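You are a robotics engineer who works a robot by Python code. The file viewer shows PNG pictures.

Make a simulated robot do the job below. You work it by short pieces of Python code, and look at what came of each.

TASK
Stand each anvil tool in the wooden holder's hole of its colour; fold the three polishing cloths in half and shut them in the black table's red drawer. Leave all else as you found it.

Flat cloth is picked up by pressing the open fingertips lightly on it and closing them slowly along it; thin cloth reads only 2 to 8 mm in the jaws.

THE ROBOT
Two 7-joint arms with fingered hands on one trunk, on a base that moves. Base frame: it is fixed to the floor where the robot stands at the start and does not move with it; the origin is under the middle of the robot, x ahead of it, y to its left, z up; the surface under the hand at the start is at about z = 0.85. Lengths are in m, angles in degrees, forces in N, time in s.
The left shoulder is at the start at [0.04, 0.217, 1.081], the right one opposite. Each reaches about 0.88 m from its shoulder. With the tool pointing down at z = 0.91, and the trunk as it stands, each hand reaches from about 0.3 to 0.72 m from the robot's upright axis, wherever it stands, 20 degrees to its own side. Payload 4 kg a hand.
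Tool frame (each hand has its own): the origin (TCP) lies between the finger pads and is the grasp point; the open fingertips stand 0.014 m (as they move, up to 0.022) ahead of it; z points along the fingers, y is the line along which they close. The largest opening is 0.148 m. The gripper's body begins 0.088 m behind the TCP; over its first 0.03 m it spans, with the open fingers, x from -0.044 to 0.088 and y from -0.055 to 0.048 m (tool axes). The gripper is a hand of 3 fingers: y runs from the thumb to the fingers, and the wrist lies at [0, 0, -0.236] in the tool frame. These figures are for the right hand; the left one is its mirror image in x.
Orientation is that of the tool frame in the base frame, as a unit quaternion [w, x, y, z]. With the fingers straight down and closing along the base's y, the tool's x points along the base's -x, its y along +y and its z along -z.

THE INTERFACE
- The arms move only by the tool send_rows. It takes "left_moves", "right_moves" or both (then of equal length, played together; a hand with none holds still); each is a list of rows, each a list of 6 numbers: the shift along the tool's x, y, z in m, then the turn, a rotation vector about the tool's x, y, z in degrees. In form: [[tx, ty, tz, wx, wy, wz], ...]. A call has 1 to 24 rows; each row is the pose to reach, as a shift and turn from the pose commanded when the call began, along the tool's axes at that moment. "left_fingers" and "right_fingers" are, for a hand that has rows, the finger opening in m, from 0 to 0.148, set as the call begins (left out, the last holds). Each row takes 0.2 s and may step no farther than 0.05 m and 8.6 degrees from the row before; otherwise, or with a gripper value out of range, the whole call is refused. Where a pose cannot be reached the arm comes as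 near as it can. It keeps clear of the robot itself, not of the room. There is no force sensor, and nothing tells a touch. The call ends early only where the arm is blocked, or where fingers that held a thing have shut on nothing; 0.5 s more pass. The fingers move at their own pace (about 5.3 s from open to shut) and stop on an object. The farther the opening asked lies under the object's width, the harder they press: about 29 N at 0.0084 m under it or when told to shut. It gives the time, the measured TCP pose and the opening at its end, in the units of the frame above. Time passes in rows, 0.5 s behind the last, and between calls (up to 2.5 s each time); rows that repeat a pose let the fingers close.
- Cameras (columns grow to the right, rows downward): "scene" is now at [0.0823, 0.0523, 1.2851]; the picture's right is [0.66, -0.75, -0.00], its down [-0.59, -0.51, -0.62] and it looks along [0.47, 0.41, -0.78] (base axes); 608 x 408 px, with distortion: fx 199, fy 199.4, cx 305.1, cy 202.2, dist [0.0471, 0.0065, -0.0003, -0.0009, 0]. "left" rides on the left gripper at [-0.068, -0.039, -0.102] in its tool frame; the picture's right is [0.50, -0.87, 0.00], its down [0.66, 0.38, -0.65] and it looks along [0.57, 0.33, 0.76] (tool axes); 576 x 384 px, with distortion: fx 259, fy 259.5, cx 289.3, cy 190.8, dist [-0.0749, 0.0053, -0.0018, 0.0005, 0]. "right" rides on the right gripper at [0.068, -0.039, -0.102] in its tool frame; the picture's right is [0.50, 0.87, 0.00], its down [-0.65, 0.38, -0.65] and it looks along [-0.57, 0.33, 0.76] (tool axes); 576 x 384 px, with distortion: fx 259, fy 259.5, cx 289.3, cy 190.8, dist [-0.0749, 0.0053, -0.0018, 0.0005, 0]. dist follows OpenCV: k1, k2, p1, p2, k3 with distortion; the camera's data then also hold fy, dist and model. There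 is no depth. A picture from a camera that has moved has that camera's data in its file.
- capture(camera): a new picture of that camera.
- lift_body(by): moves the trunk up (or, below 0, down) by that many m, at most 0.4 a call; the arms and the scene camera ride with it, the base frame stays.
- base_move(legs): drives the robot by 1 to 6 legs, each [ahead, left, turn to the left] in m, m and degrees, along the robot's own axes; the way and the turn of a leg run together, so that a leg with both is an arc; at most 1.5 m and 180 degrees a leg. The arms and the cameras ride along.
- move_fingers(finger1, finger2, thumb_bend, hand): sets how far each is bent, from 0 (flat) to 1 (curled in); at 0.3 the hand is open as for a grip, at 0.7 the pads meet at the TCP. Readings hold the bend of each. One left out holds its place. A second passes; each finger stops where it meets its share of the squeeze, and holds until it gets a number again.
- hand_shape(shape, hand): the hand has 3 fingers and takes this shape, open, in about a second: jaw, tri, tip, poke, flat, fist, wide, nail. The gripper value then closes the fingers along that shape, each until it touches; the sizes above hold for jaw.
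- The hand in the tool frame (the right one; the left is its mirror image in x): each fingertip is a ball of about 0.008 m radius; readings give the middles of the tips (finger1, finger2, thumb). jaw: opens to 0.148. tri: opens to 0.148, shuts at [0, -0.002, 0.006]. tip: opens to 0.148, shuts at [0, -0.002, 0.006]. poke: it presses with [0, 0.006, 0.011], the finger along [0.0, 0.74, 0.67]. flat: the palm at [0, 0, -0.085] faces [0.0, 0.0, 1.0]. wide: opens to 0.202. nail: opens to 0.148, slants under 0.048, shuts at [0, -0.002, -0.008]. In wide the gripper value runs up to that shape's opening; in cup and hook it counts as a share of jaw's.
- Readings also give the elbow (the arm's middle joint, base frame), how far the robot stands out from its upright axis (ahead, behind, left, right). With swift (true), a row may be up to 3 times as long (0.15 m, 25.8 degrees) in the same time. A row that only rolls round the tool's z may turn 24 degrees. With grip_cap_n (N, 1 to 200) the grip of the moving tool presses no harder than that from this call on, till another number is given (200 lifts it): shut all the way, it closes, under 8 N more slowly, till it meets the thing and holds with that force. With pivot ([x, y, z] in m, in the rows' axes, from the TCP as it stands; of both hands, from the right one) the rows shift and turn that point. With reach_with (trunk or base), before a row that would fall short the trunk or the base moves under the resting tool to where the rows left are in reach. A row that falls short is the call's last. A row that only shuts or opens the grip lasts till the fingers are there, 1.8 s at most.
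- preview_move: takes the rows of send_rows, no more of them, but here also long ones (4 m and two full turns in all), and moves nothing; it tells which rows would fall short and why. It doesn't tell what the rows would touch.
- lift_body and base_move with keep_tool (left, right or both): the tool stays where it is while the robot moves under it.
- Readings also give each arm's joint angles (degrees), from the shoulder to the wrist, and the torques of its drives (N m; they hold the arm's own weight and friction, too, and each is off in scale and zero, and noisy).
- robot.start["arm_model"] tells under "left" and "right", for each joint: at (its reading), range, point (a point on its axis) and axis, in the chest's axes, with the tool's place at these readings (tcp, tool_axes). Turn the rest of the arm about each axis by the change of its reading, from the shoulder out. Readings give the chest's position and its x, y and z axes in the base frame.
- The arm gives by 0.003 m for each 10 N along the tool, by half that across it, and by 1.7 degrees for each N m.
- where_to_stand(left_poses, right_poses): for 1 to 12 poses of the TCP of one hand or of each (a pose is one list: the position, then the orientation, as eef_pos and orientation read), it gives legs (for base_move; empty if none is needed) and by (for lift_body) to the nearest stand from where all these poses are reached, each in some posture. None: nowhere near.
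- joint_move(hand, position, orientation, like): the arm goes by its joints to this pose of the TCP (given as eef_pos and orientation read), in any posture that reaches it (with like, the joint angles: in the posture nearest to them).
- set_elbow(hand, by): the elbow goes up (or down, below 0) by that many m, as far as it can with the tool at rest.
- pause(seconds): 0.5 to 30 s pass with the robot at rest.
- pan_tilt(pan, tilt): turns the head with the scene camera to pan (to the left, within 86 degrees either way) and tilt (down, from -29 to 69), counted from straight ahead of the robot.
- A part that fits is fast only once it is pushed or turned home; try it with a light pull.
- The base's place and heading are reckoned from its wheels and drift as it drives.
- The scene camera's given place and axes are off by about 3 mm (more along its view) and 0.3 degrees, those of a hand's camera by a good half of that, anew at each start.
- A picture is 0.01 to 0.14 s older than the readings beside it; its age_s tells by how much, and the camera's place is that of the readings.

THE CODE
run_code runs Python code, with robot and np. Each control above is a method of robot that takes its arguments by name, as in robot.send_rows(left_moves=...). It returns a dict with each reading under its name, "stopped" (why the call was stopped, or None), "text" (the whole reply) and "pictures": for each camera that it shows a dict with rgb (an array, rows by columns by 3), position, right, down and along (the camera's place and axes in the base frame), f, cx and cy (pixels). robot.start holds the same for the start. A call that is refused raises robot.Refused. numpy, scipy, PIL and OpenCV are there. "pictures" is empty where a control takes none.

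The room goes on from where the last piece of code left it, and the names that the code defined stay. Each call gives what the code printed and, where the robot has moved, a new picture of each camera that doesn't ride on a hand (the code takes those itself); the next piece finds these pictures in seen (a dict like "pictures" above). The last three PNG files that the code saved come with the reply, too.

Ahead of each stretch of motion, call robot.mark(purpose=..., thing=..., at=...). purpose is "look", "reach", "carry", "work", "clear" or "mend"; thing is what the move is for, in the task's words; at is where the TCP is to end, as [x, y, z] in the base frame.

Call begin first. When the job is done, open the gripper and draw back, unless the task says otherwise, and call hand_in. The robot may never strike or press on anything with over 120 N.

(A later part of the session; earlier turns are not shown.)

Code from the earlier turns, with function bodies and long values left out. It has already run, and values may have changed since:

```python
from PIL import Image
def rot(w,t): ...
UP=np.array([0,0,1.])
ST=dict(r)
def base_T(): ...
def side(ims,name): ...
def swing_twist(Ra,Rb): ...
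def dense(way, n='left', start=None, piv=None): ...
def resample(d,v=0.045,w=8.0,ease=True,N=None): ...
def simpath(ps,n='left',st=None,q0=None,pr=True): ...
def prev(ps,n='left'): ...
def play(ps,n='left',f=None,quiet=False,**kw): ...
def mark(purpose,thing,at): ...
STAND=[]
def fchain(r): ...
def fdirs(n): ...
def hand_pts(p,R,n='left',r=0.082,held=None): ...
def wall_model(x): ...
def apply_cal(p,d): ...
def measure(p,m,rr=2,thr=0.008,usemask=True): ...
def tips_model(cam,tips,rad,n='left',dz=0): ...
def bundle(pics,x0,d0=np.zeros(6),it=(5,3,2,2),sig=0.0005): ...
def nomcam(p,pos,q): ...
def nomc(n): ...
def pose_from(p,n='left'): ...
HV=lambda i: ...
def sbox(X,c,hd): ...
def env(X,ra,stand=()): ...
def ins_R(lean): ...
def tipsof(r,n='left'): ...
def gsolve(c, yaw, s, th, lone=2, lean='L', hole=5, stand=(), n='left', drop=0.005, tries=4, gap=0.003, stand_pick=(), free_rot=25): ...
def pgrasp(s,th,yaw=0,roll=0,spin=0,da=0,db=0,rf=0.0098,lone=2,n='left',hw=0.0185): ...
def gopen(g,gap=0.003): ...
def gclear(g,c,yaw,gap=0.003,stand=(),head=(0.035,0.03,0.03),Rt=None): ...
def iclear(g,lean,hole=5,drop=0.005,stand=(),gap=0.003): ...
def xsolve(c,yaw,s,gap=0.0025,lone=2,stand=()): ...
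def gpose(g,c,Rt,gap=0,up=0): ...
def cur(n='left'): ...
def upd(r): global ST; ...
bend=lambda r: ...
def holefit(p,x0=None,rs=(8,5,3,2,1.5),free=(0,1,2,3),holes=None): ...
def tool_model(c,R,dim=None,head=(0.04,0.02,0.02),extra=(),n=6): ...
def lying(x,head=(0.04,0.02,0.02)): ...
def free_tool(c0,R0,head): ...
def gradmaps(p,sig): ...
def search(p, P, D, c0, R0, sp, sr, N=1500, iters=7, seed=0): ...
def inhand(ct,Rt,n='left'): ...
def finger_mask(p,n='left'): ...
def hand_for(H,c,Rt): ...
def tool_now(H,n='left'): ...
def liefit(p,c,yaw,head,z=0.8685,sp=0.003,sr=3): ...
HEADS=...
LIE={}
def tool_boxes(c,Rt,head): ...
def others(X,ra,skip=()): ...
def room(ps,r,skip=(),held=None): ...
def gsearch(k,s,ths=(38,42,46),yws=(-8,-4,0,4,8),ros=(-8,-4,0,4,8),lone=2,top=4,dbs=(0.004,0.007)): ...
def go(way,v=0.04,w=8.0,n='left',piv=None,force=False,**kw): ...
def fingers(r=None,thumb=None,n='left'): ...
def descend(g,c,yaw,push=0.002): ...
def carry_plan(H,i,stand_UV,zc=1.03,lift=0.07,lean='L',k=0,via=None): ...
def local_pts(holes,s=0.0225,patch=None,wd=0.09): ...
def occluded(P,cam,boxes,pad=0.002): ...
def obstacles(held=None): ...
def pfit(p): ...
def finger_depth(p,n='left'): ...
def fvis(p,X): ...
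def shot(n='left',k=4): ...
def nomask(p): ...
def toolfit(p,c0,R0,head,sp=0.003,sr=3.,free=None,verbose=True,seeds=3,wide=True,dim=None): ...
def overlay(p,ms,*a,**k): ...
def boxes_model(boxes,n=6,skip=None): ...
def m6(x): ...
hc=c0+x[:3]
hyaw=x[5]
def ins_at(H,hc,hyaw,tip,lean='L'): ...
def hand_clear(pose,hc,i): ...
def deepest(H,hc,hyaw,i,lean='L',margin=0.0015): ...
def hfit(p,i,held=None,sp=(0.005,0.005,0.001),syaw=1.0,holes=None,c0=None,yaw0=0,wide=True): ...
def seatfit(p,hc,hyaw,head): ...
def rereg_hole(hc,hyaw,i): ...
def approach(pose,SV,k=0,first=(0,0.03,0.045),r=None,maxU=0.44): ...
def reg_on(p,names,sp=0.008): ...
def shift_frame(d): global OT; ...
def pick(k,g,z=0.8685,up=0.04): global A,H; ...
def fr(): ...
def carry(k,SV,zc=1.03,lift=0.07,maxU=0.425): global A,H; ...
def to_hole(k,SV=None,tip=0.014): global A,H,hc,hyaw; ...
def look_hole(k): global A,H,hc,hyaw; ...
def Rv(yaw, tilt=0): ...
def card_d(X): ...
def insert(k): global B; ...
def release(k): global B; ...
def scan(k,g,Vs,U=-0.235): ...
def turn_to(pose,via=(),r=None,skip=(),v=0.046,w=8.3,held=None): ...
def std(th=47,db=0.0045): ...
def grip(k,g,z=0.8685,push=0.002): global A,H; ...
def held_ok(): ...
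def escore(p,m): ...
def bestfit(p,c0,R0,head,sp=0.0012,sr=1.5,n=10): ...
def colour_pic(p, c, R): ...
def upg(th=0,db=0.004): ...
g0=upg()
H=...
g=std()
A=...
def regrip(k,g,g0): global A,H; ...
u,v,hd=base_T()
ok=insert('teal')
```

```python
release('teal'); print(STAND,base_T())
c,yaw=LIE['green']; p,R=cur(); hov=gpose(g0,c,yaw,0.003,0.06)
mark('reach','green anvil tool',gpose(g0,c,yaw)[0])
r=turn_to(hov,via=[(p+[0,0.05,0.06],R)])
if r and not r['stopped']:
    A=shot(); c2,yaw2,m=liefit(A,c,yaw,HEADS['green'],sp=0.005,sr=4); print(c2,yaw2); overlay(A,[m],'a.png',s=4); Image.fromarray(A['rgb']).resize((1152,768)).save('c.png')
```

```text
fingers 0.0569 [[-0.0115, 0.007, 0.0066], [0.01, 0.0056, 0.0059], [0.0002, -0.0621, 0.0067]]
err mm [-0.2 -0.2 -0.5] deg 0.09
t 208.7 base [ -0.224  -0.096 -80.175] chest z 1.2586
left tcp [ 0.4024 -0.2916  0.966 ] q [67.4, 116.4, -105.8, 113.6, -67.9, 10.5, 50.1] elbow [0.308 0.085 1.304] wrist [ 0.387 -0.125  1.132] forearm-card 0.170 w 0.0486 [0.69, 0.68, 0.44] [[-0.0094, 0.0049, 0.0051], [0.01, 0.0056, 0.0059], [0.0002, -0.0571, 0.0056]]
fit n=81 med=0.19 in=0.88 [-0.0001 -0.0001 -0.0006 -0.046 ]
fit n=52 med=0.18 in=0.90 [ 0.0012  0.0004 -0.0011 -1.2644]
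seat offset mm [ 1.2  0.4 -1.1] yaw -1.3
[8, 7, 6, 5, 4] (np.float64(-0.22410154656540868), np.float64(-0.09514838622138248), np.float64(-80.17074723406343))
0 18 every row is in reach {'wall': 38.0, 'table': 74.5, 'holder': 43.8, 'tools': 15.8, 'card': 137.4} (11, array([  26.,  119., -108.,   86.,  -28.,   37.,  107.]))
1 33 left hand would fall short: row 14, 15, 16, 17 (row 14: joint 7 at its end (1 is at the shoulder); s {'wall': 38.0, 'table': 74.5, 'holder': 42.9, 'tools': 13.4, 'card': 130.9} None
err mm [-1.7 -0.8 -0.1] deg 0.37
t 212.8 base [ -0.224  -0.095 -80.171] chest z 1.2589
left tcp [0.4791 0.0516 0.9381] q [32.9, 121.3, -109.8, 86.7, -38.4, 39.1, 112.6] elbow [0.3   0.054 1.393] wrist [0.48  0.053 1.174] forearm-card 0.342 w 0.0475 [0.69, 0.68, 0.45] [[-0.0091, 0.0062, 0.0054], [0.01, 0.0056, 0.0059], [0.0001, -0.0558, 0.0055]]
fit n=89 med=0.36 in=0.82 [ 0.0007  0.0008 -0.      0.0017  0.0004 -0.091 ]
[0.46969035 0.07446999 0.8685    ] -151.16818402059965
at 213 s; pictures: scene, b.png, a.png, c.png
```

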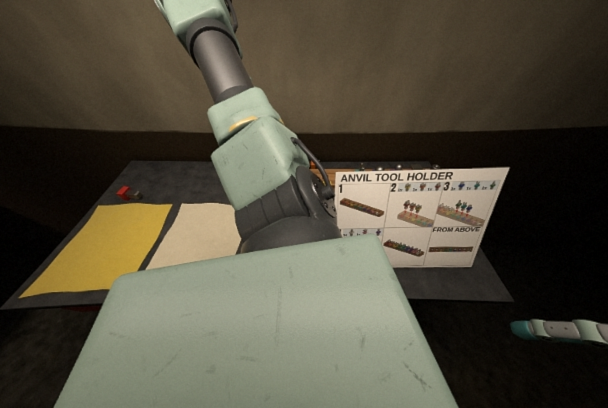

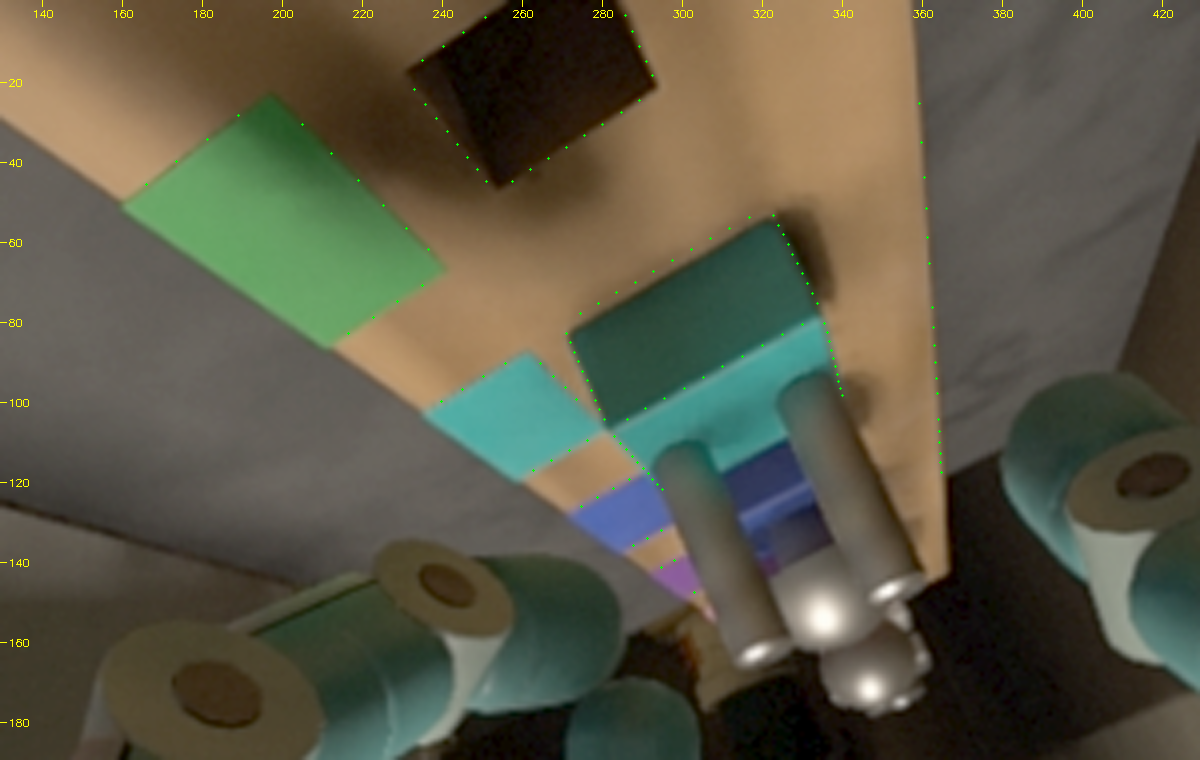

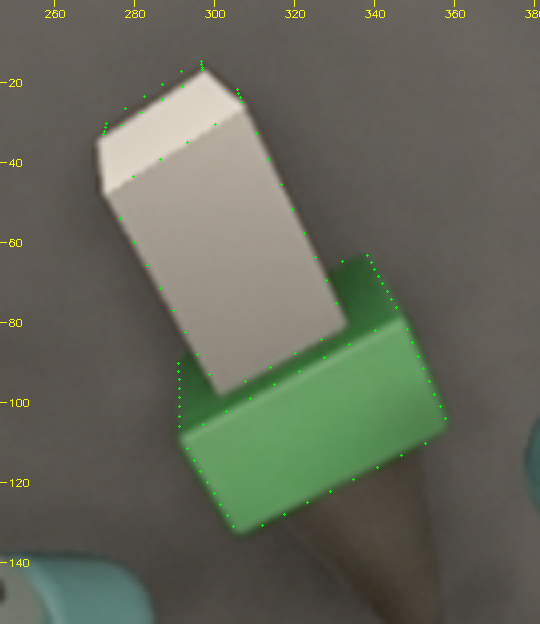

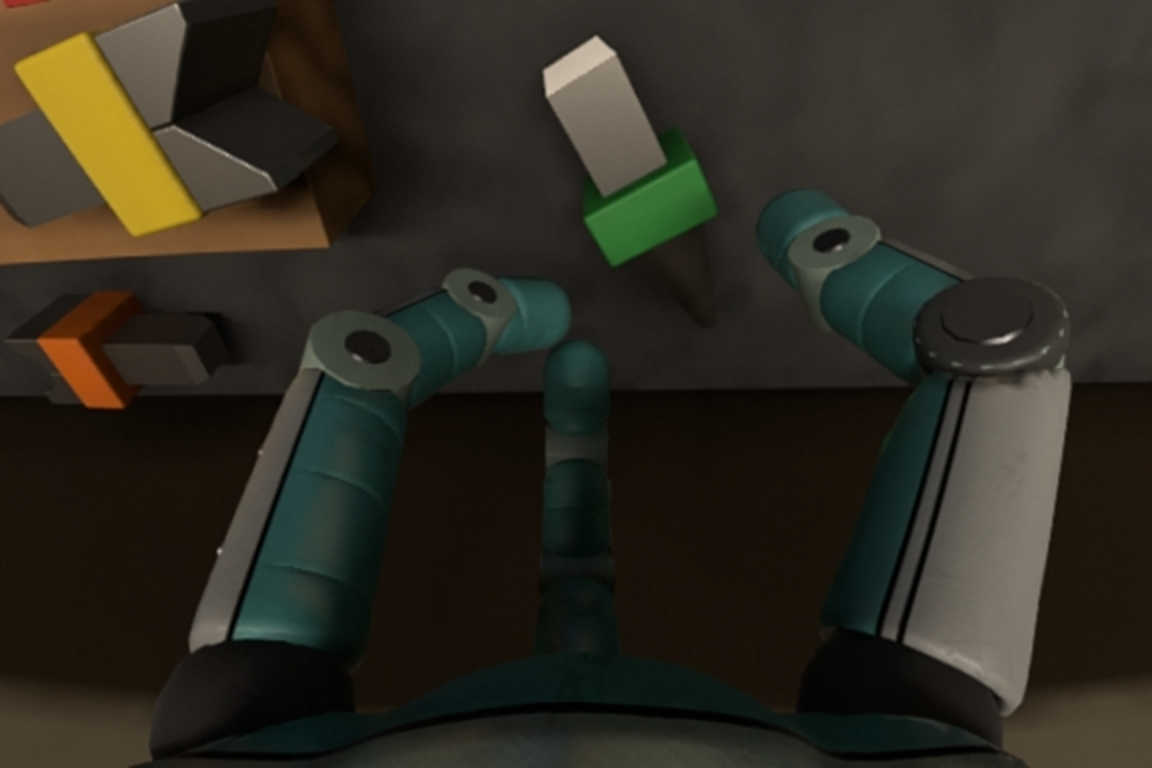

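```python
LIE['green']=(c2,yaw2)
cy,yy,my=liefit(A,*LIE['yellow'],HEADS['yellow'],z=0.9190,sp=0.004,sr=4); print(cy,yy)
co,yo,mo=liefit(A,*LIE['orange'],HEADS['orange'],sp=0.004,sr=4); print(co,yo)
side([overlay(A,[my],s=3),overlay(A,[mo],s=4)],'a.png')
HEADS['yellow']=(0.026,0.037,0.03)
c,yaw=LIE['green']
print(room([gpose(g0,c,yaw,0.003,0.03),gpose(g0,c,yaw,0.003,0.004),gpose(g0,c,yaw,-0.002)],fr(),['green']))
```

```text
fit n=50 med=0.18 in=0.78 [0.0046 0.0016 0.     0.0001 0.     0.7143]
[ 0.42846836 -0.04182984  0.919     ] -79.24479301092109
fit n=119 med=0.19 in=0.83 [ 0.004   0.0012  0.      0.0002 -0.0008  0.9653]
[ 0.52898424 -0.15884525  0.8685    ] 88.26530383319846
{'wall': 37.4, 'table': 14.5, 'holder': 35.0, 'tools': 20.7, 'card': 297.7}
at 213 s; pictures: a.png
```

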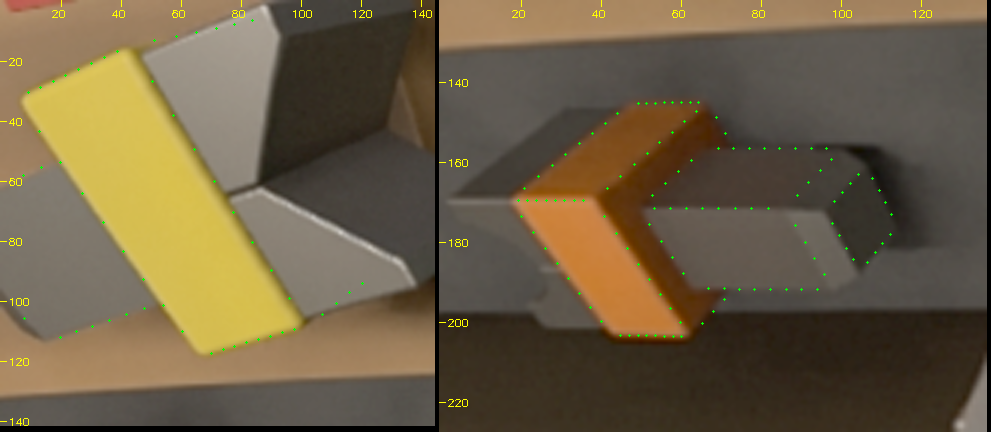

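```python
LIE['yellow']=(cy,yy); LIE['orange']=(co,yo)
def turn_lay(k,cN,yawN,lift=0.010,via=()):
    global H,A
    ct,Rt=tool_now(H); cN=np.array([cN[0],cN[1],ct[2]]); yaw_now=np.degrees(np.arctan2(Rt[1,0],Rt[0,0])); dR=rot(UP,np.radians(yawN-yaw_now)); p,R=cur()
    way=[(p+[0,0,lift],R),hand_for(H,cN+[0,0,lift],dR@Rt),hand_for(H,cN+[0,0,0.003],dR@Rt),hand_for(H,cN+[0,0,-0.0003],dR@Rt)]
    ps=[way[0]]+resample(dense(way[1:2],start=way[0],piv=H[0]),v=0.04,w=8.4,ease=False)+way[2:]; pv=prev(ps); rm=room(ps,fr()); print(len(ps),pv,rm)
    if not pv.startswith('every') or min(rm.values())<5: return False
    mark('carry',k+' anvil tool',way[-1][0]); r=play(ps)
    if r['stopped']: return False
    A=shot(); ct,Rt,m=toolfit(A,*tool_now(H),HEADS[k],sp=0.002,sr=3); im0=overlay(A,[m],s=3)
    if abs(ct[2]-0.8685)>0.003: side([im0],'b.png'); print('CHECK',ct); return False
    fingers(thumb=0.044); fingers(thumb=0.055)
    A=shot(); c,yaw,m=liefit(A,ct,yawN,HEADS[k],sp=0.003,sr=4); print(c,yaw); side([im0,overlay(A,[m],s=3)],'b.png'); LIE[k]=(c,yaw); return True
cN=[0.44,0.19,0.8685]; print(room([gpose(g,cN,90,0.003,0.004),gpose(g,cN,90,-0.002)],g['r']+[0,0,0.008],['green']))
r=descend(g0,c,yaw,0.002)
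if r and not r['stopped']:
    fingers(r=[0.0098,0.0098],thumb=0.025); held_ok()
    A=shot(); ct,Rt,m=toolfit(A,c,rot(UP,np.radians(yaw)),HEADS['green'],sp=0.002,sr=2); H=inhand(ct,Rt); overlay(A,[m],'c.png',s=3); del LIE['green']
    if ST['left_gripper_width']>0.03 and turn_lay('green',cN,90): print(regrip('green',g,g0))
```

```text
{'wall': 75.5, 'table': 6.0, 'holder': 89.0, 'tools': 50.6, 'card': 277.2}
err mm [-0.7 -0.5 -0. ] deg 0.46
t 214.3 base [ -0.224  -0.095 -80.171] chest z 1.2589
left tcp [0.4783 0.057  0.8782] q [39.5, 114.3, -119.6, 83.0, -33.6, 32.4, 111.8] elbow [0.317 0.05  1.348] wrist [0.478 0.057 1.114] forearm-card 0.325 w 0.0475 [0.69, 0.68, 0.45] [[-0.0091, 0.0062, 0.0054], [0.01, 0.0056, 0.0059], [0.0001, -0.0558, 0.0055]]
fingers 0.0342 [[-0.0102, 0.0066, 0.0047], [0.0091, 0.0065, 0.0064], [-0.0003, -0.0427, 0.0092]]
held False 0.0342 [0.0066 0.0065]
fit n=82 med=0.21 in=0.91 [ 0.0003 -0.0013  0.0004  1.4658 -1.3775 -0.4894]
tool [0.47   0.0731 0.8689] axis [-0.88  -0.474  0.024] b [0.009 0.034 0.999] tips in tool [[8.8, 23.7, 5.1], [-10.5, 23.2, 4.0], [-0.4, -25.9, 2.4]]
18 every row is in reach {'wall': 39.9, 'table': 15.5, 'holder': 42.5, 'tools': 18.5, 'card': 305.7}
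err mm [-1.5 -1.6  0.8] deg 0.58
t 219.4 base [ -0.224  -0.095 -80.171] chest z 1.2583
left tcp [0.4217 0.187  0.8801] q [70.8, 135.1, -132.9, 81.0, -67.2, 45.4, -7.3] elbow [0.223 0.181 1.32 ] wrist [0.419 0.19  1.116] forearm-card 0.409 w 0.0342 [0.69, 0.69, 0.56] [[-0.0093, 0.0048, 0.0055], [0.0081, 0.0046, 0.0059], [0.0004, -0.0425, 0.0087]]
fit n=84 med=0.18 in=0.90 [ 0.0012  0.0002  0.0012  1.2442  1.0248 -0.6024]
fingers 0.0464 [[-0.0059, 0.005, 0.0068], [0.0086, 0.0053, 0.0056], [0.0001, -0.0564, 0.0082]]
fingers 0.0472 [[-0.0053, 0.0066, 0.0061], [0.009, 0.0041, 0.0059], [0.0004, -0.0559, 0.0056]]
fit n=81 med=0.24 in=0.73 [ 0.0019 -0.0011 -0.      0.0008 -0.0011  2.1523]
[0.44254968 0.18741553 0.8685    ] 92.15234340094715
8 every row is in reach {'wall': 72.5, 'table': 6.3, 'holder': 87.3, 'tools': -2.4, 'card': 280.1}
err mm [-0.3  0.1 -1.6] deg 0.24
t 224.9 base [ -0.224  -0.095 -80.171] chest z 1.2588
left tcp [0.4222 0.1831 0.8753] q [24.0, 102.9, -113.7, 90.8, -106.7, 54.2, 60.4] elbow [ 0.346 -0.005  1.305] wrist [0.429 0.01  1.036] forearm-card 0.261 w 0.0472 [0.69, 0.69, 0.45] [[-0.0091, 0.0048, 0.0065], [0.0093, 0.0048, 0.0057], [0.0001, -0.0571, 0.006]]
fit n=79 med=0.42 in=0.68 [ 0.0001  0.0001 -0.      0.0003 -0.0006  0.449 ]
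off [ 0.1 -1.6 -1.9] 92.6013598736114
fingers 0.0353 [[-0.0123, 0.0101, 0.0052], [0.0112, 0.0102, 0.0072], [0.0002, -0.0373, 0.0086]]
held True 0.0353 [0.0101 0.0102]
fit n=73 med=0.32 in=0.71 [-0.0019  0.0003  0.     -2.2839 -0.5095  0.703 ]
tool [0.4407 0.1878 0.8685] axis [-0.058  0.998  0.009] b [-0.039 -0.011  0.999] tips in tool [[8.2, 23.3, 13.1], [-6.5, 24.5, -5.3], [0.9, -23.4, -0.0]]

True
at 226 s; pictures: scene, c.png, b.png, a.png
```

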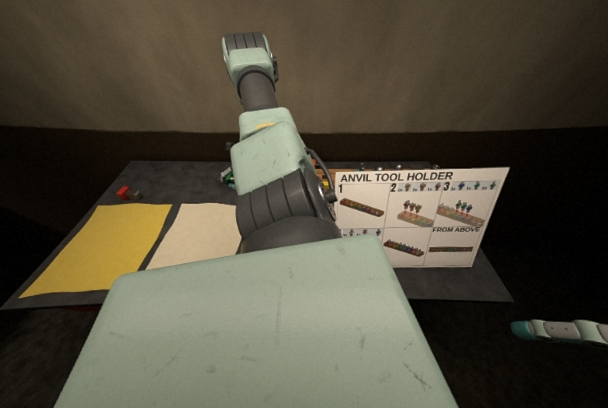

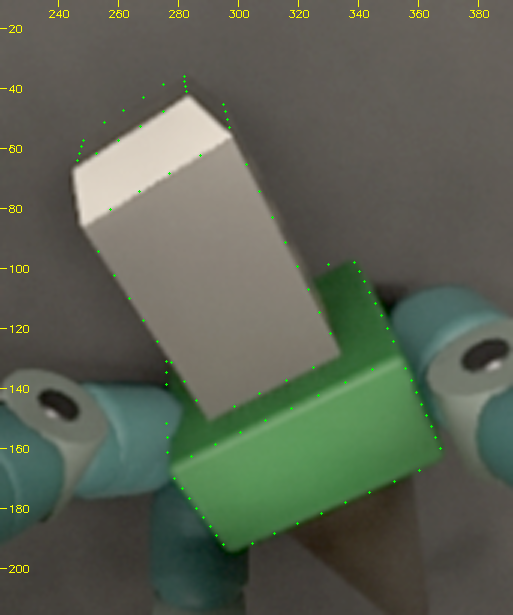

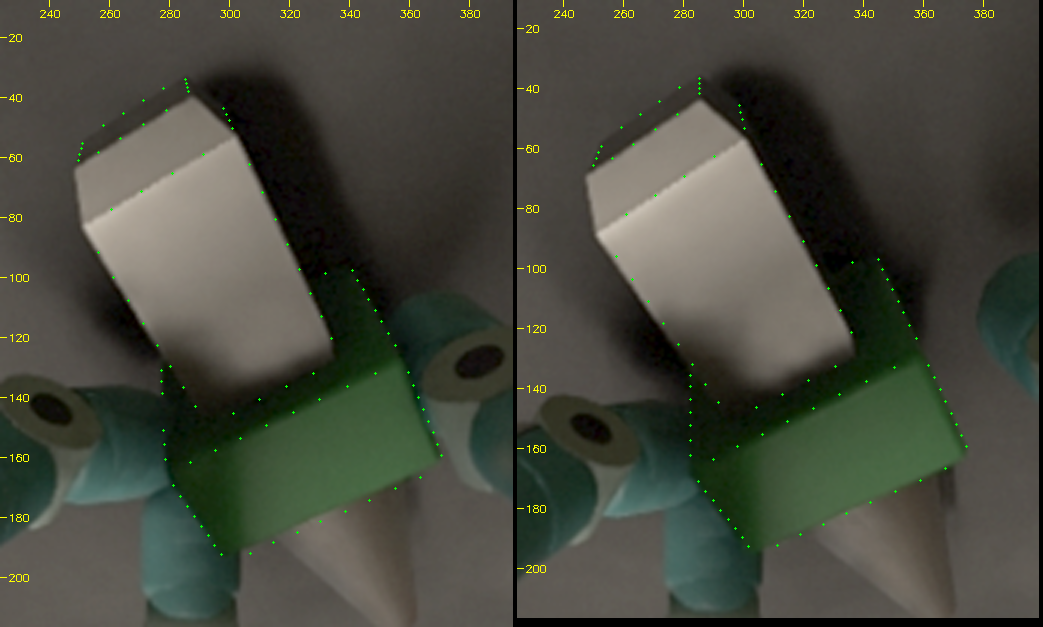

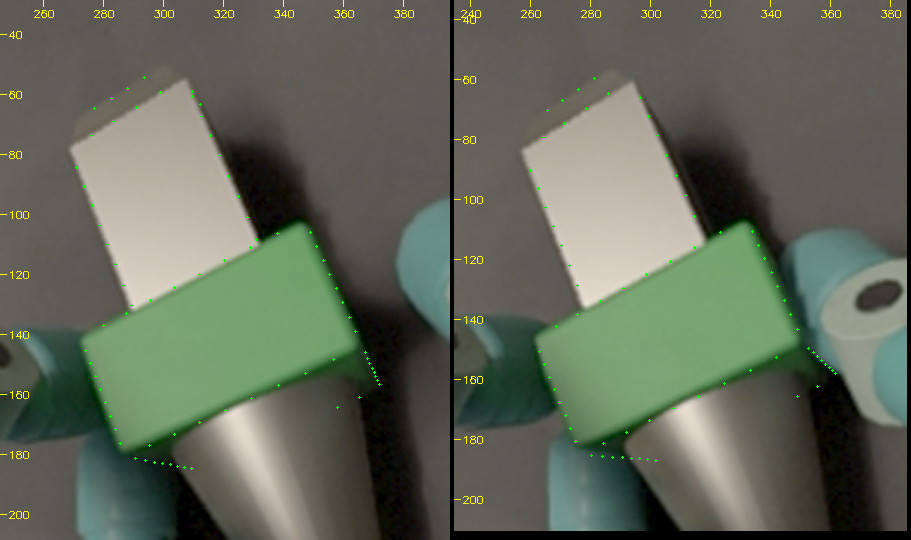

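```python
u,v,hd=base_T()
ok=carry('green',(u,v),zc=1.0,lift=0.13)
print(ok, held_ok())
if ok: to_hole('green',None,tip=0.016)
```

```text
0 17 every row is in reach {'wall': 78.4, 'table': 78.1, 'holder': 45.0, 'tools': 19.4, 'card': 140.8} (12, array([  73.,  121., -101.,  110.,  -61.,   30.,   30.]))
err mm [-1.3 -0.  -0.5] deg 0.42
t 230.0 base [ -0.224  -0.095 -80.171] chest z 1.2598
left tcp [ 0.4089 -0.2655  1.0038] q [77.8, 122.7, -102.6, 110.9, -67.9, 33.6, 33.6] elbow [0.285 0.123 1.291] wrist [ 0.411 -0.104  1.175] forearm-card 0.211 w 0.0353 [0.66, 0.66, 0.57] [[-0.0132, 0.0108, 0.0062], [0.0102, 0.0108, 0.0075], [0.0002, -0.0373, 0.0086]]
fit n=69 med=0.24 in=0.90 [-0.0012  0.0009 -0.0013  3.8711  2.1184 -0.2529]
tool [ 0.4225 -0.2715  0.9982] axis [-0.003 -0.036 -0.999] b [ 0.063  0.997 -0.036] tips in tool [[7.8, 23.7, 10.9], [-6.7, 23.4, -7.5], [-0.3, -24.6, 0.7]]
held True 0.0353 [0.0108 0.0108]
True True
err mm [-0.8 -0.5  0.1] deg 0.08
t 231.7 base [ -0.224  -0.095 -80.171] chest z 1.2598
left tcp [ 0.4102 -0.264   0.9729] q [73.8, 120.3, -106.1, 111.7, -70.5, 24.1, 42.7] elbow [0.293 0.11  1.297] wrist [ 0.402 -0.108  1.15 ] forearm-card 0.194 w 0.0353 [0.66, 0.66, 0.57] [[-0.0132, 0.0108, 0.0062], [0.0102, 0.0108, 0.0075], [0.0002, -0.0373, 0.0086]]
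fit n=69 med=0.17 in=0.94 [-0.0002 -0.0002 -0.0001  1.1488 -0.1529 -0.2168]
tool [ 0.4241 -0.2692  0.9671] axis [ 0.004  0.    -1.   ] b [0.019 1.    0.   ] tips in tool [[7.6, 23.7, 10.6], [-7.0, 23.1, -7.8], [-0.3, -24.7, 1.3]]
fit n=61 med=0.13 in=1.00 [ 0.0001  0.0003 -0.0004  0.1825]
hole [ 0.4241 -0.2726  0.9006] 0.18 tip [ 0.4243 -0.2692  0.9171]
at 232 s; pictures: scene, a.png
```

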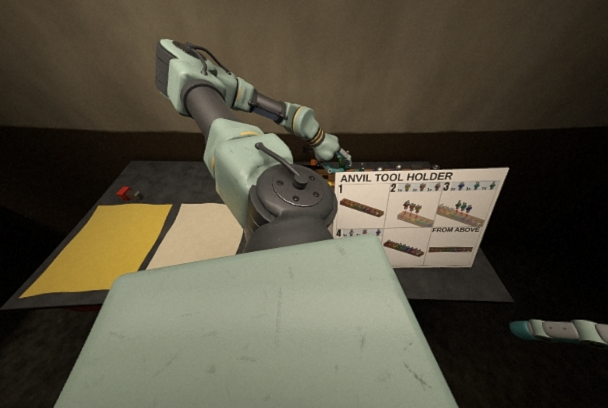

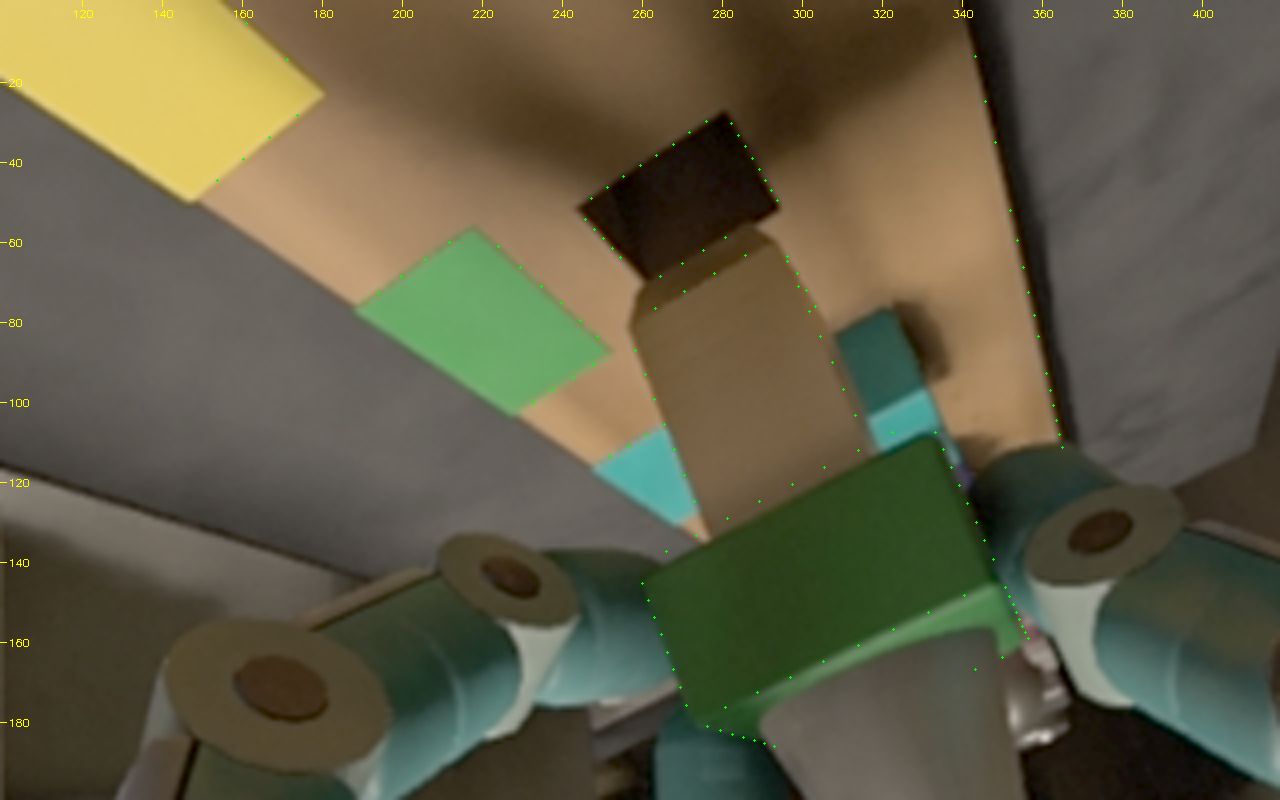

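```python
rm=room([ins_at(H,hc,hyaw,-0.032)],fr()); print(rm)
if rm['tools']>5: print(insert('green'))
```

```text
{'wall': 93.6, 'table': 51.9, 'holder': 0.9, 'tools': 33.9, 'card': 140.8}
to -0.031 every row is in reach
err mm [-1.  -0.7  0.3] deg 0.16
t 233.9 base [ -0.224  -0.095 -80.171] chest z 1.2607
left tcp [ 0.4102 -0.2681  0.9259] q [78.6, 116.1, -116.9, 108.6, -69.7, 16.7, 43.7] elbow [0.306 0.093 1.275] wrist [ 0.399 -0.113  1.103] forearm-card 0.185 w 0.0353 [0.66, 0.66, 0.57] [[-0.0132, 0.0108, 0.0062], [0.0102, 0.0108, 0.0075], [0.0002, -0.0373, 0.0086]]
fit n=46 med=0.12 in=0.91 [ 0.0003  0.0002  0.     -1.1437 -0.1158  0.2162]
collar from hole mm [ 0.3 -0.2 19.5]
True
at 234 s; pictures: scene, a.png
```

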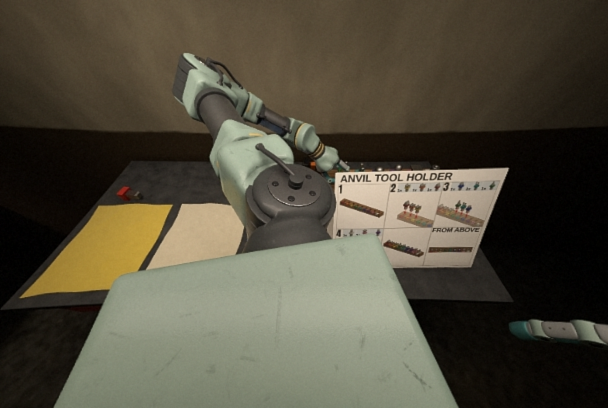

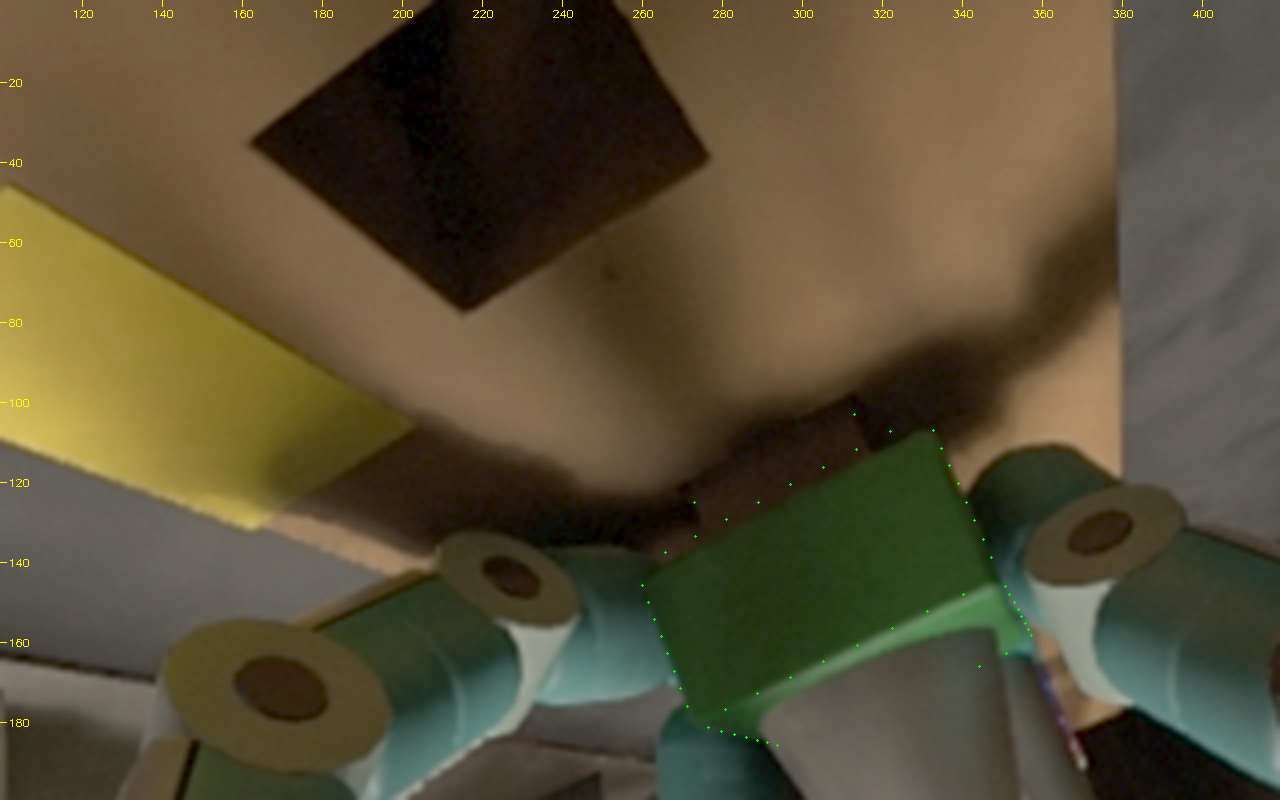

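```python
release('green'); print(STAND,base_T())
c,yaw=LIE['yellow']; p,R=cur(); hov=gpose(g,c,yaw,0.003,0.055)
print(room([gpose(g,c,yaw,0.003,0.004),gpose(g,c,yaw,-0.002)],g['r']+[0,0,0.008],['yellow']))
for kk in(-1,0,1):
    ps=resample(dense([(p+[0,0.04,0.045],R),(hov[0]+[0,0,0.02],hov[1],kk),hov,gpose(g,c,yaw)]),v=0.046,w=8.3)
    if len(ps)<40: print(kk,len(ps),np.degrees(swing_twist(R,hov[1])[1])+360*kk,prev(ps)[:150],room(ps[:-3],fr())); simpath(ps)
```

```text
fingers 0.0554 [[-0.0144, 0.0084, 0.005], [0.0094, 0.0075, 0.0062], [-0.0007, -0.0612, 0.0069]]
err mm [ 0.7  0.7 -0.2] deg 0.28
t 236.5 base [ -0.224  -0.095 -80.171] chest z 1.2608
left tcp [ 0.4055 -0.2283  0.9661] q [77.3, 125.0, -110.6, 112.4, -68.5, 25.0, 36.9] elbow [0.275 0.136 1.292] wrist [ 0.394 -0.073  1.143] forearm-card 0.206 w 0.049 [0.68, 0.68, 0.45] [[-0.011, 0.0063, 0.0069], [0.0088, 0.0058, 0.0056], [0.0004, -0.057, 0.0073]]
fit n=79 med=0.24 in=0.95 [-0.0001 -0.0004 -0.0003 -0.1819]
fit n=54 med=0.11 in=0.91 [ 0.0011  0.0004 -0.0002 -0.6118]
seat offset mm [ 1.1  0.4 -0.2] yaw -0.6
[8, 7, 6, 5, 4, 3] (np.float64(-0.22402613066547633), np.float64(-0.09506806352733499), np.float64(-80.17133874291659))
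{'wall': 90.4, 'table': 56.5, 'holder': 7.8, 'tools': 97.0, 'card': 238.0}
-1 27 -186.51709210511478 every row is in reach {'wall': 86.7, 'table': 104.7, 'holder': 53.7, 'tools': 19.4, 'card': 143.9}
cost 25 mg 15 cl 0.150 end [  15.  104. -130.   87.   52.   87.   79.] psi 25
0 25 173.48290789488522 left hand would fall short: row 12, 13 (row 12: joint 2, 7 at its end (1 is at the shoulder); short by 0.009 m and 8.0 degrees; another posture of the {'wall': 59.2, 'table': 112.7, 'holder': 61.7, 'tools': 36.5, 'card': 142.1}
no path at 21 of 25 [  86.  144. -110.   95.  -52.   54. -169.]
at 236 s; pictures: scene, b.png
```

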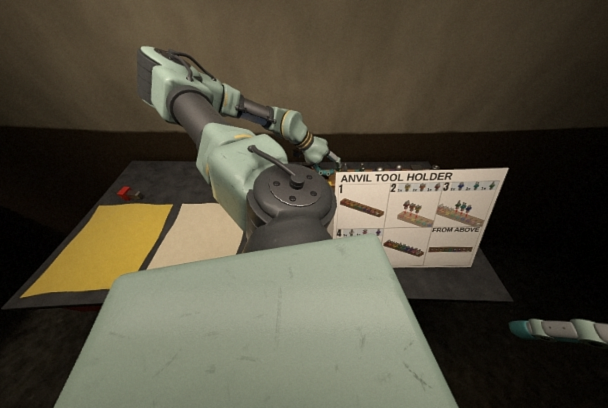

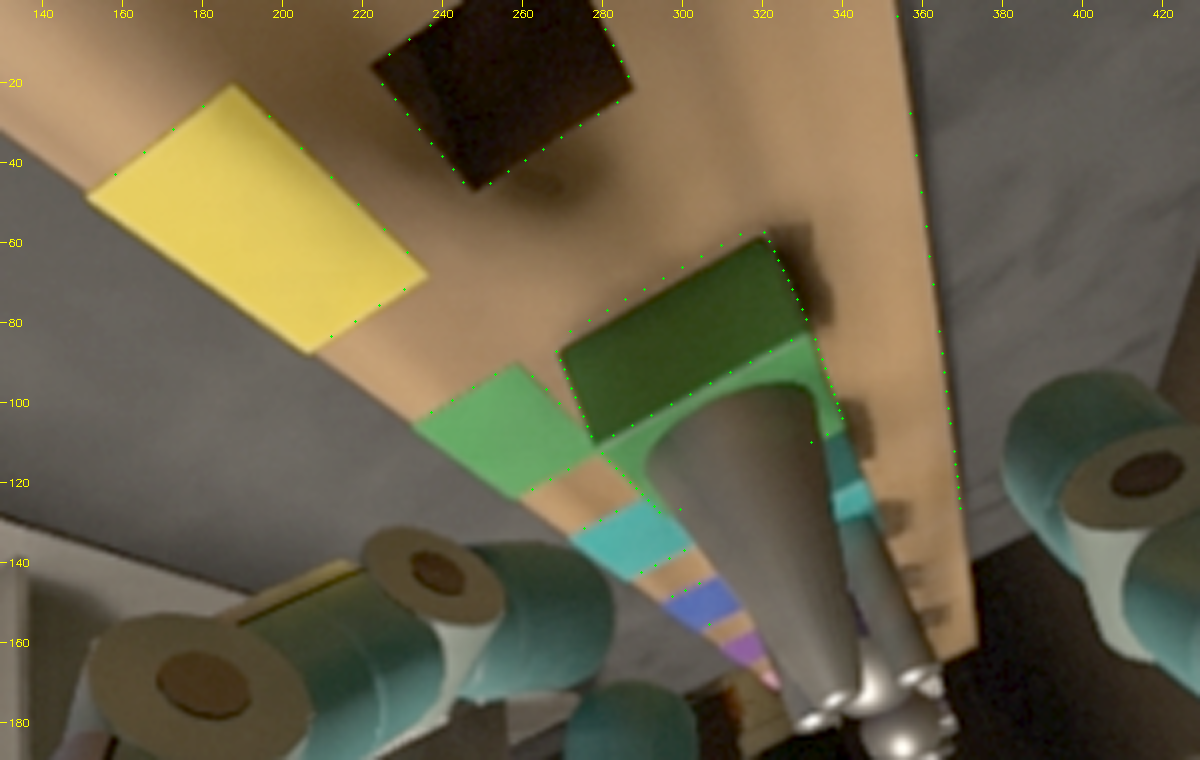

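```python
mark('reach','yellow anvil tool',gpose(g,c,yaw)[0])
ps=resample(dense([(p+[0,0.04,0.045],R),(hov[0]+[0,0,0.01],hov[1],-1)]),v=0.046,w=8.3); pv=prev(ps); rm=room(ps,fr()); print(len(ps),pv,rm)
if pv.startswith('every') and min(rm.values())>10:
    r=play(ps)
    if not r['stopped']:
        A=shot(); c2,yaw2,m=liefit(A,c,yaw,HEADS['yellow'],z=0.919,sp=0.003,sr=3); print(((c2-c)*1000).round(1),yaw2-yaw); overlay(A,[m],'a.png',s=4)
```

```text
25 every row is in reach {'wall': 86.7, 'table': 99.3, 'holder': 48.3, 'tools': 13.7, 'card': 143.9}
err mm [-0.9 -0.2 -0.1] deg 0.18
t 242.5 base [ -0.224  -0.095 -80.171] chest z 1.2586
left tcp [ 0.4506 -0.0339  0.9923] q [62.6, 135.9, -122.6, 92.1, -0.8, 48.8, 136.1] elbow [0.225 0.168 1.358] wrist [0.418 0.135 1.153] forearm-card 0.381 w 0.0475 [0.68, 0.68, 0.45] [[-0.0102, 0.0063, 0.007], [0.0088, 0.0058, 0.0056], [0.0, -0.0562, 0.0058]]
fit n=65 med=0.30 in=0.86 [-0.0001  0.0009 -0.      0.0007 -0.0005  0.2806]
[-0.1  0.9  0. ] 0.2806028878453475
at 242 s; pictures: scene, a.png
```

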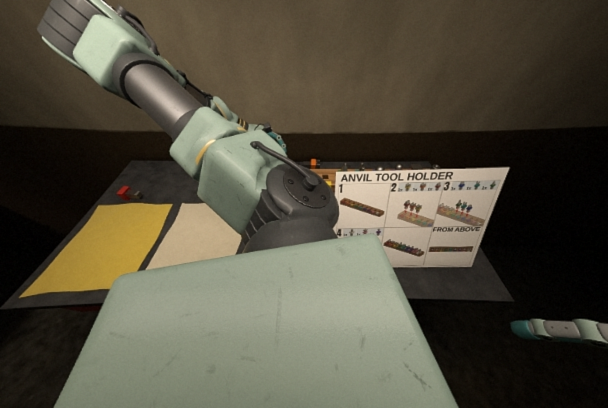

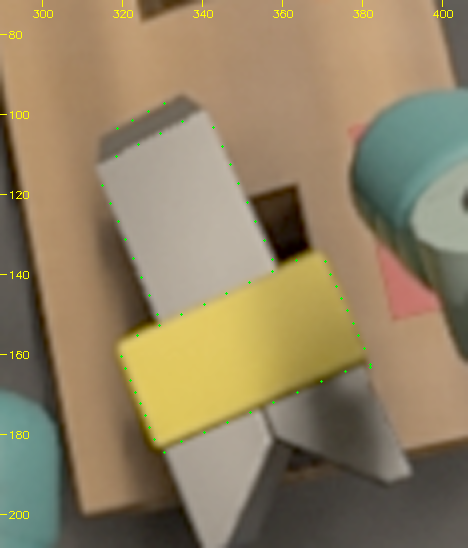

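```python
c,yaw=c2,yaw2; LIE['yellow']=(c,yaw)
r=descend(g,c,yaw,0.001)
if r and not r['stopped']:
    fingers(r=[0.0100,0.0100],thumb=0.025); held_ok()
    A=shot(); ct,Rt,m=toolfit(A,c,rot(UP,np.radians(yaw)),HEADS['yellow'],sp=0.002,sr=2); H=inhand(ct,Rt); overlay(A,[m],'a.png',s=4); del LIE['yellow']
```

```text
err mm [-1.  -0.9  0.6] deg 0.15
t 244.2 base [ -0.224  -0.095 -80.171] chest z 1.2586
left tcp [ 0.4465 -0.0345  0.928 ] q [73.0, 132.2, -132.8, 88.2, 0.7, 45.7, 131.7] elbow [0.238 0.172 1.307] wrist [0.414 0.135 1.089] forearm-card 0.371 w 0.0475 [0.68, 0.68, 0.45] [[-0.0102, 0.0063, 0.007], [0.0088, 0.0058, 0.0056], [0.0, -0.0562, 0.0058]]
fingers 0.0335 [[-0.0101, 0.0109, 0.0067], [0.0107, 0.0119, 0.0075], [0.0002, -0.0364, 0.0076]]
held True 0.0335 [0.0109 0.0119]
fit n=66 med=0.14 in=0.88 [ 0.0081  0.0009  0.0001  1.0509  0.0887 -1.0661]
tool [ 0.4365 -0.0401  0.9191] axis [ 0.173 -0.985 -0.002] b [-0.018 -0.005  1.   ] tips in tool [[6.9, 22.7, 11.3], [-6.7, 23.2, -4.5], [1.2, -24.9, 4.1]]
at 245 s; pictures: scene, a.png
```

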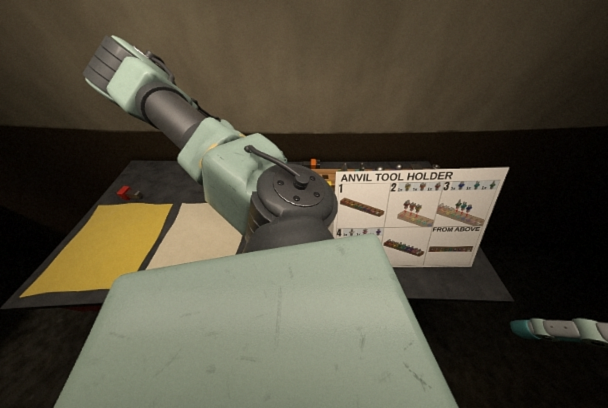

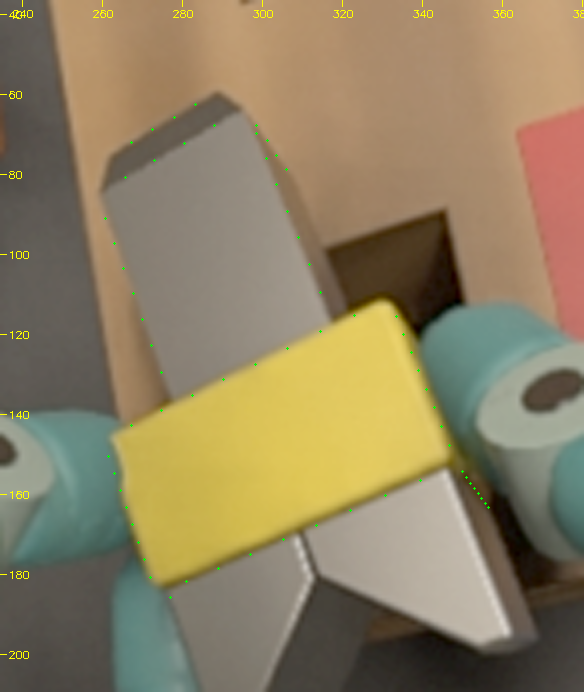

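```python
u,v,hd=base_T()
ok=carry('yellow',(u,v),zc=0.995,lift=0.07)
print(ok, held_ok())
if ok: to_hole('yellow',None,tip=0.016)
```

```text
0 26 left hand would fall short: row 9, 10, 11, 12, 13 (row 9: joint 1, 7 at its end (1 is at t {'wall': 55.3, 'table': 90.9, 'holder': 39.9, 'tools': 37.6, 'card': 148.8} None
1 27 every row is in reach {'wall': 88.1, 'table': 90.9, 'holder': 39.9, 'tools': 37.6, 'card': 151.4} (18, array([  42.,  124., -100.,  108.,   11.,   28.,  -36.]))
err mm [ 0.3 -0.9 -0.4] deg 0.41
t 251.5 base [ -0.224  -0.095 -80.171] chest z 1.259
left tcp [ 0.4128 -0.1975  0.9994] q [82.3, 131.5, -106.1, 109.6, -65.2, 40.7, 24.3] elbow [0.246 0.167 1.281] wrist [ 0.411 -0.037  1.172] forearm-card 0.248 w 0.0335 [0.66, 0.66, 0.57] [[-0.0101, 0.0109, 0.0067], [0.0107, 0.0112, 0.0066], [0.0, -0.0369, 0.0074]]
fit n=63 med=0.23 in=0.84 [ 0.0001 -0.0013 -0.0009  1.6547 -1.6637  1.2323]
tool [ 0.4256 -0.2071  0.994 ] axis [-0.021  0.029 -0.999] b [0.022 0.999 0.029] tips in tool [[6.9, 23.0, 11.7], [-7.8, 22.6, -3.0], [-0.0, -25.1, 6.4]]
held True 0.0335 [0.0109 0.0112]
True True
err mm [-1.  -1.4 -0.3] deg 0.17
t 252.3 base [ -0.224  -0.095 -80.171] chest z 1.259
left tcp [ 0.411  -0.1929  0.9718] q [86.6, 132.3, -112.9, 109.3, -64.7, 35.7, 22.3] elbow [0.241 0.172 1.261] wrist [ 0.403 -0.027  1.139] forearm-card 0.242 w 0.0335 [0.66, 0.66, 0.57] [[-0.0101, 0.0109, 0.0067], [0.0107, 0.0112, 0.0066], [0.0, -0.0369, 0.0074]]
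fit n=71 med=0.26 in=0.77 [-0.0002 -0.0008 -0.0003 -0.0244 -0.103  -0.3037]
tool [ 0.4239 -0.203   0.9666] axis [ 0.003  0.001 -1.   ] b [0.    1.    0.001] tips in tool [[6.5, 22.8, 12.5], [-8.2, 22.4, -2.2], [-0.1, -25.3, 7.1]]
fit n=64 med=0.18 in=0.91 [-0.0001  0.001  -0.0003  0.2125]
hole [ 0.4239 -0.2043  0.9007] 0.21 tip [ 0.424  -0.2029  0.9166]
at 252 s; pictures: scene, a.png
```

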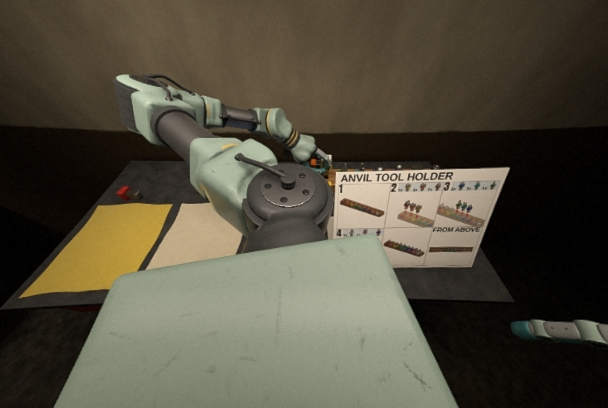

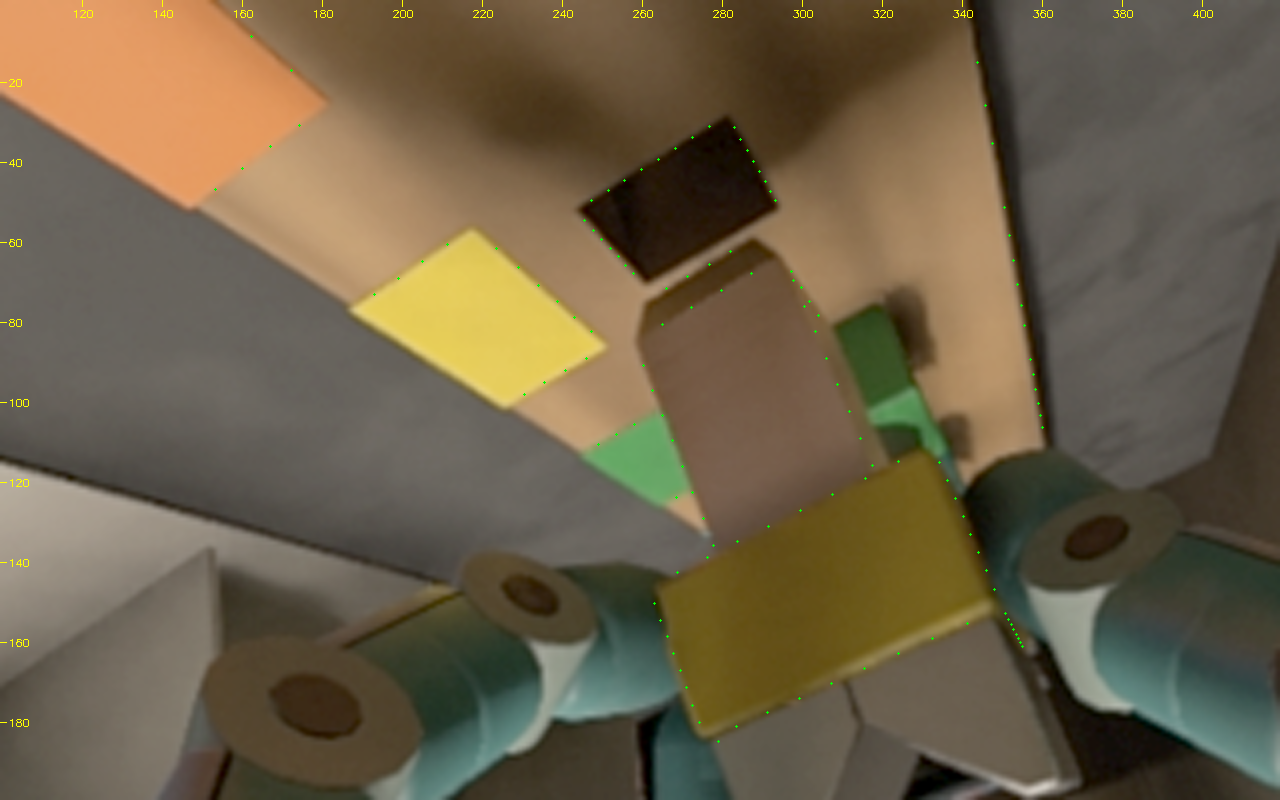

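```python
ok=insert('yellow'); print(ok)
if ok: release('yellow'); print(STAND,base_T())
```

```text
to -0.031 every row is in reach
err mm [-0.7 -0.5  0.5] deg 0.23
t 254.4 base [ -0.224  -0.095 -80.171] chest z 1.259
left tcp [ 0.4114 -0.1943  0.9256] q [92.8, 130.4, -122.4, 105.5, -63.6, 32.3, 18.5] elbow [0.248 0.165 1.233] wrist [ 0.403 -0.029  1.093] forearm-card 0.240 w 0.0335 [0.66, 0.66, 0.57] [[-0.0101, 0.0109, 0.0067], [0.0107, 0.0112, 0.0066], [0.0, -0.0369, 0.0074]]
fit n=44 med=0.27 in=0.75 [-0.0011 -0.0002 -0.0007  5.0031 -2.1242  2.2133]
collar from hole mm [-0.8 -0.3 19.2]
True
fingers 0.0493 [[-0.0102, 0.0034, 0.0061], [0.0122, 0.0033, 0.0059], [-0.0003, -0.0606, 0.0069]]
err mm [ 5.   0.2 -0.6] deg 0.66
t 256.6 base [ -0.224  -0.095 -80.171] chest z 1.2563
left tcp [ 0.4067 -0.1542  0.9659] q [88.5, 137.4, -113.9, 107.9, -63.3, 40.7, 14.1] elbow [0.216 0.193 1.252] wrist [0.397 0.012 1.133] forearm-card 0.267 w 0.0511 [0.66, 0.67, 0.45] [[-0.0122, 0.0083, 0.0073], [0.0104, 0.0083, 0.0064], [0.0003, -0.0573, 0.0068]]
fit n=75 med=0.22 in=0.92 [ 0.      0.0005  0.0001 -0.2677]
fit n=47 med=0.19 in=0.98 [-0.0006  0.0003  0.0001 -1.6878]
seat offset mm [-0.6  0.3  0.1] yaw -1.7
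[8, 7, 6, 5, 4, 3, 2] (np.float64(-0.22394915691513848), np.float64(-0.097146653302055), np.float64(-80.11612992686207))
at 257 s; pictures: scene, a.png, b.png
```

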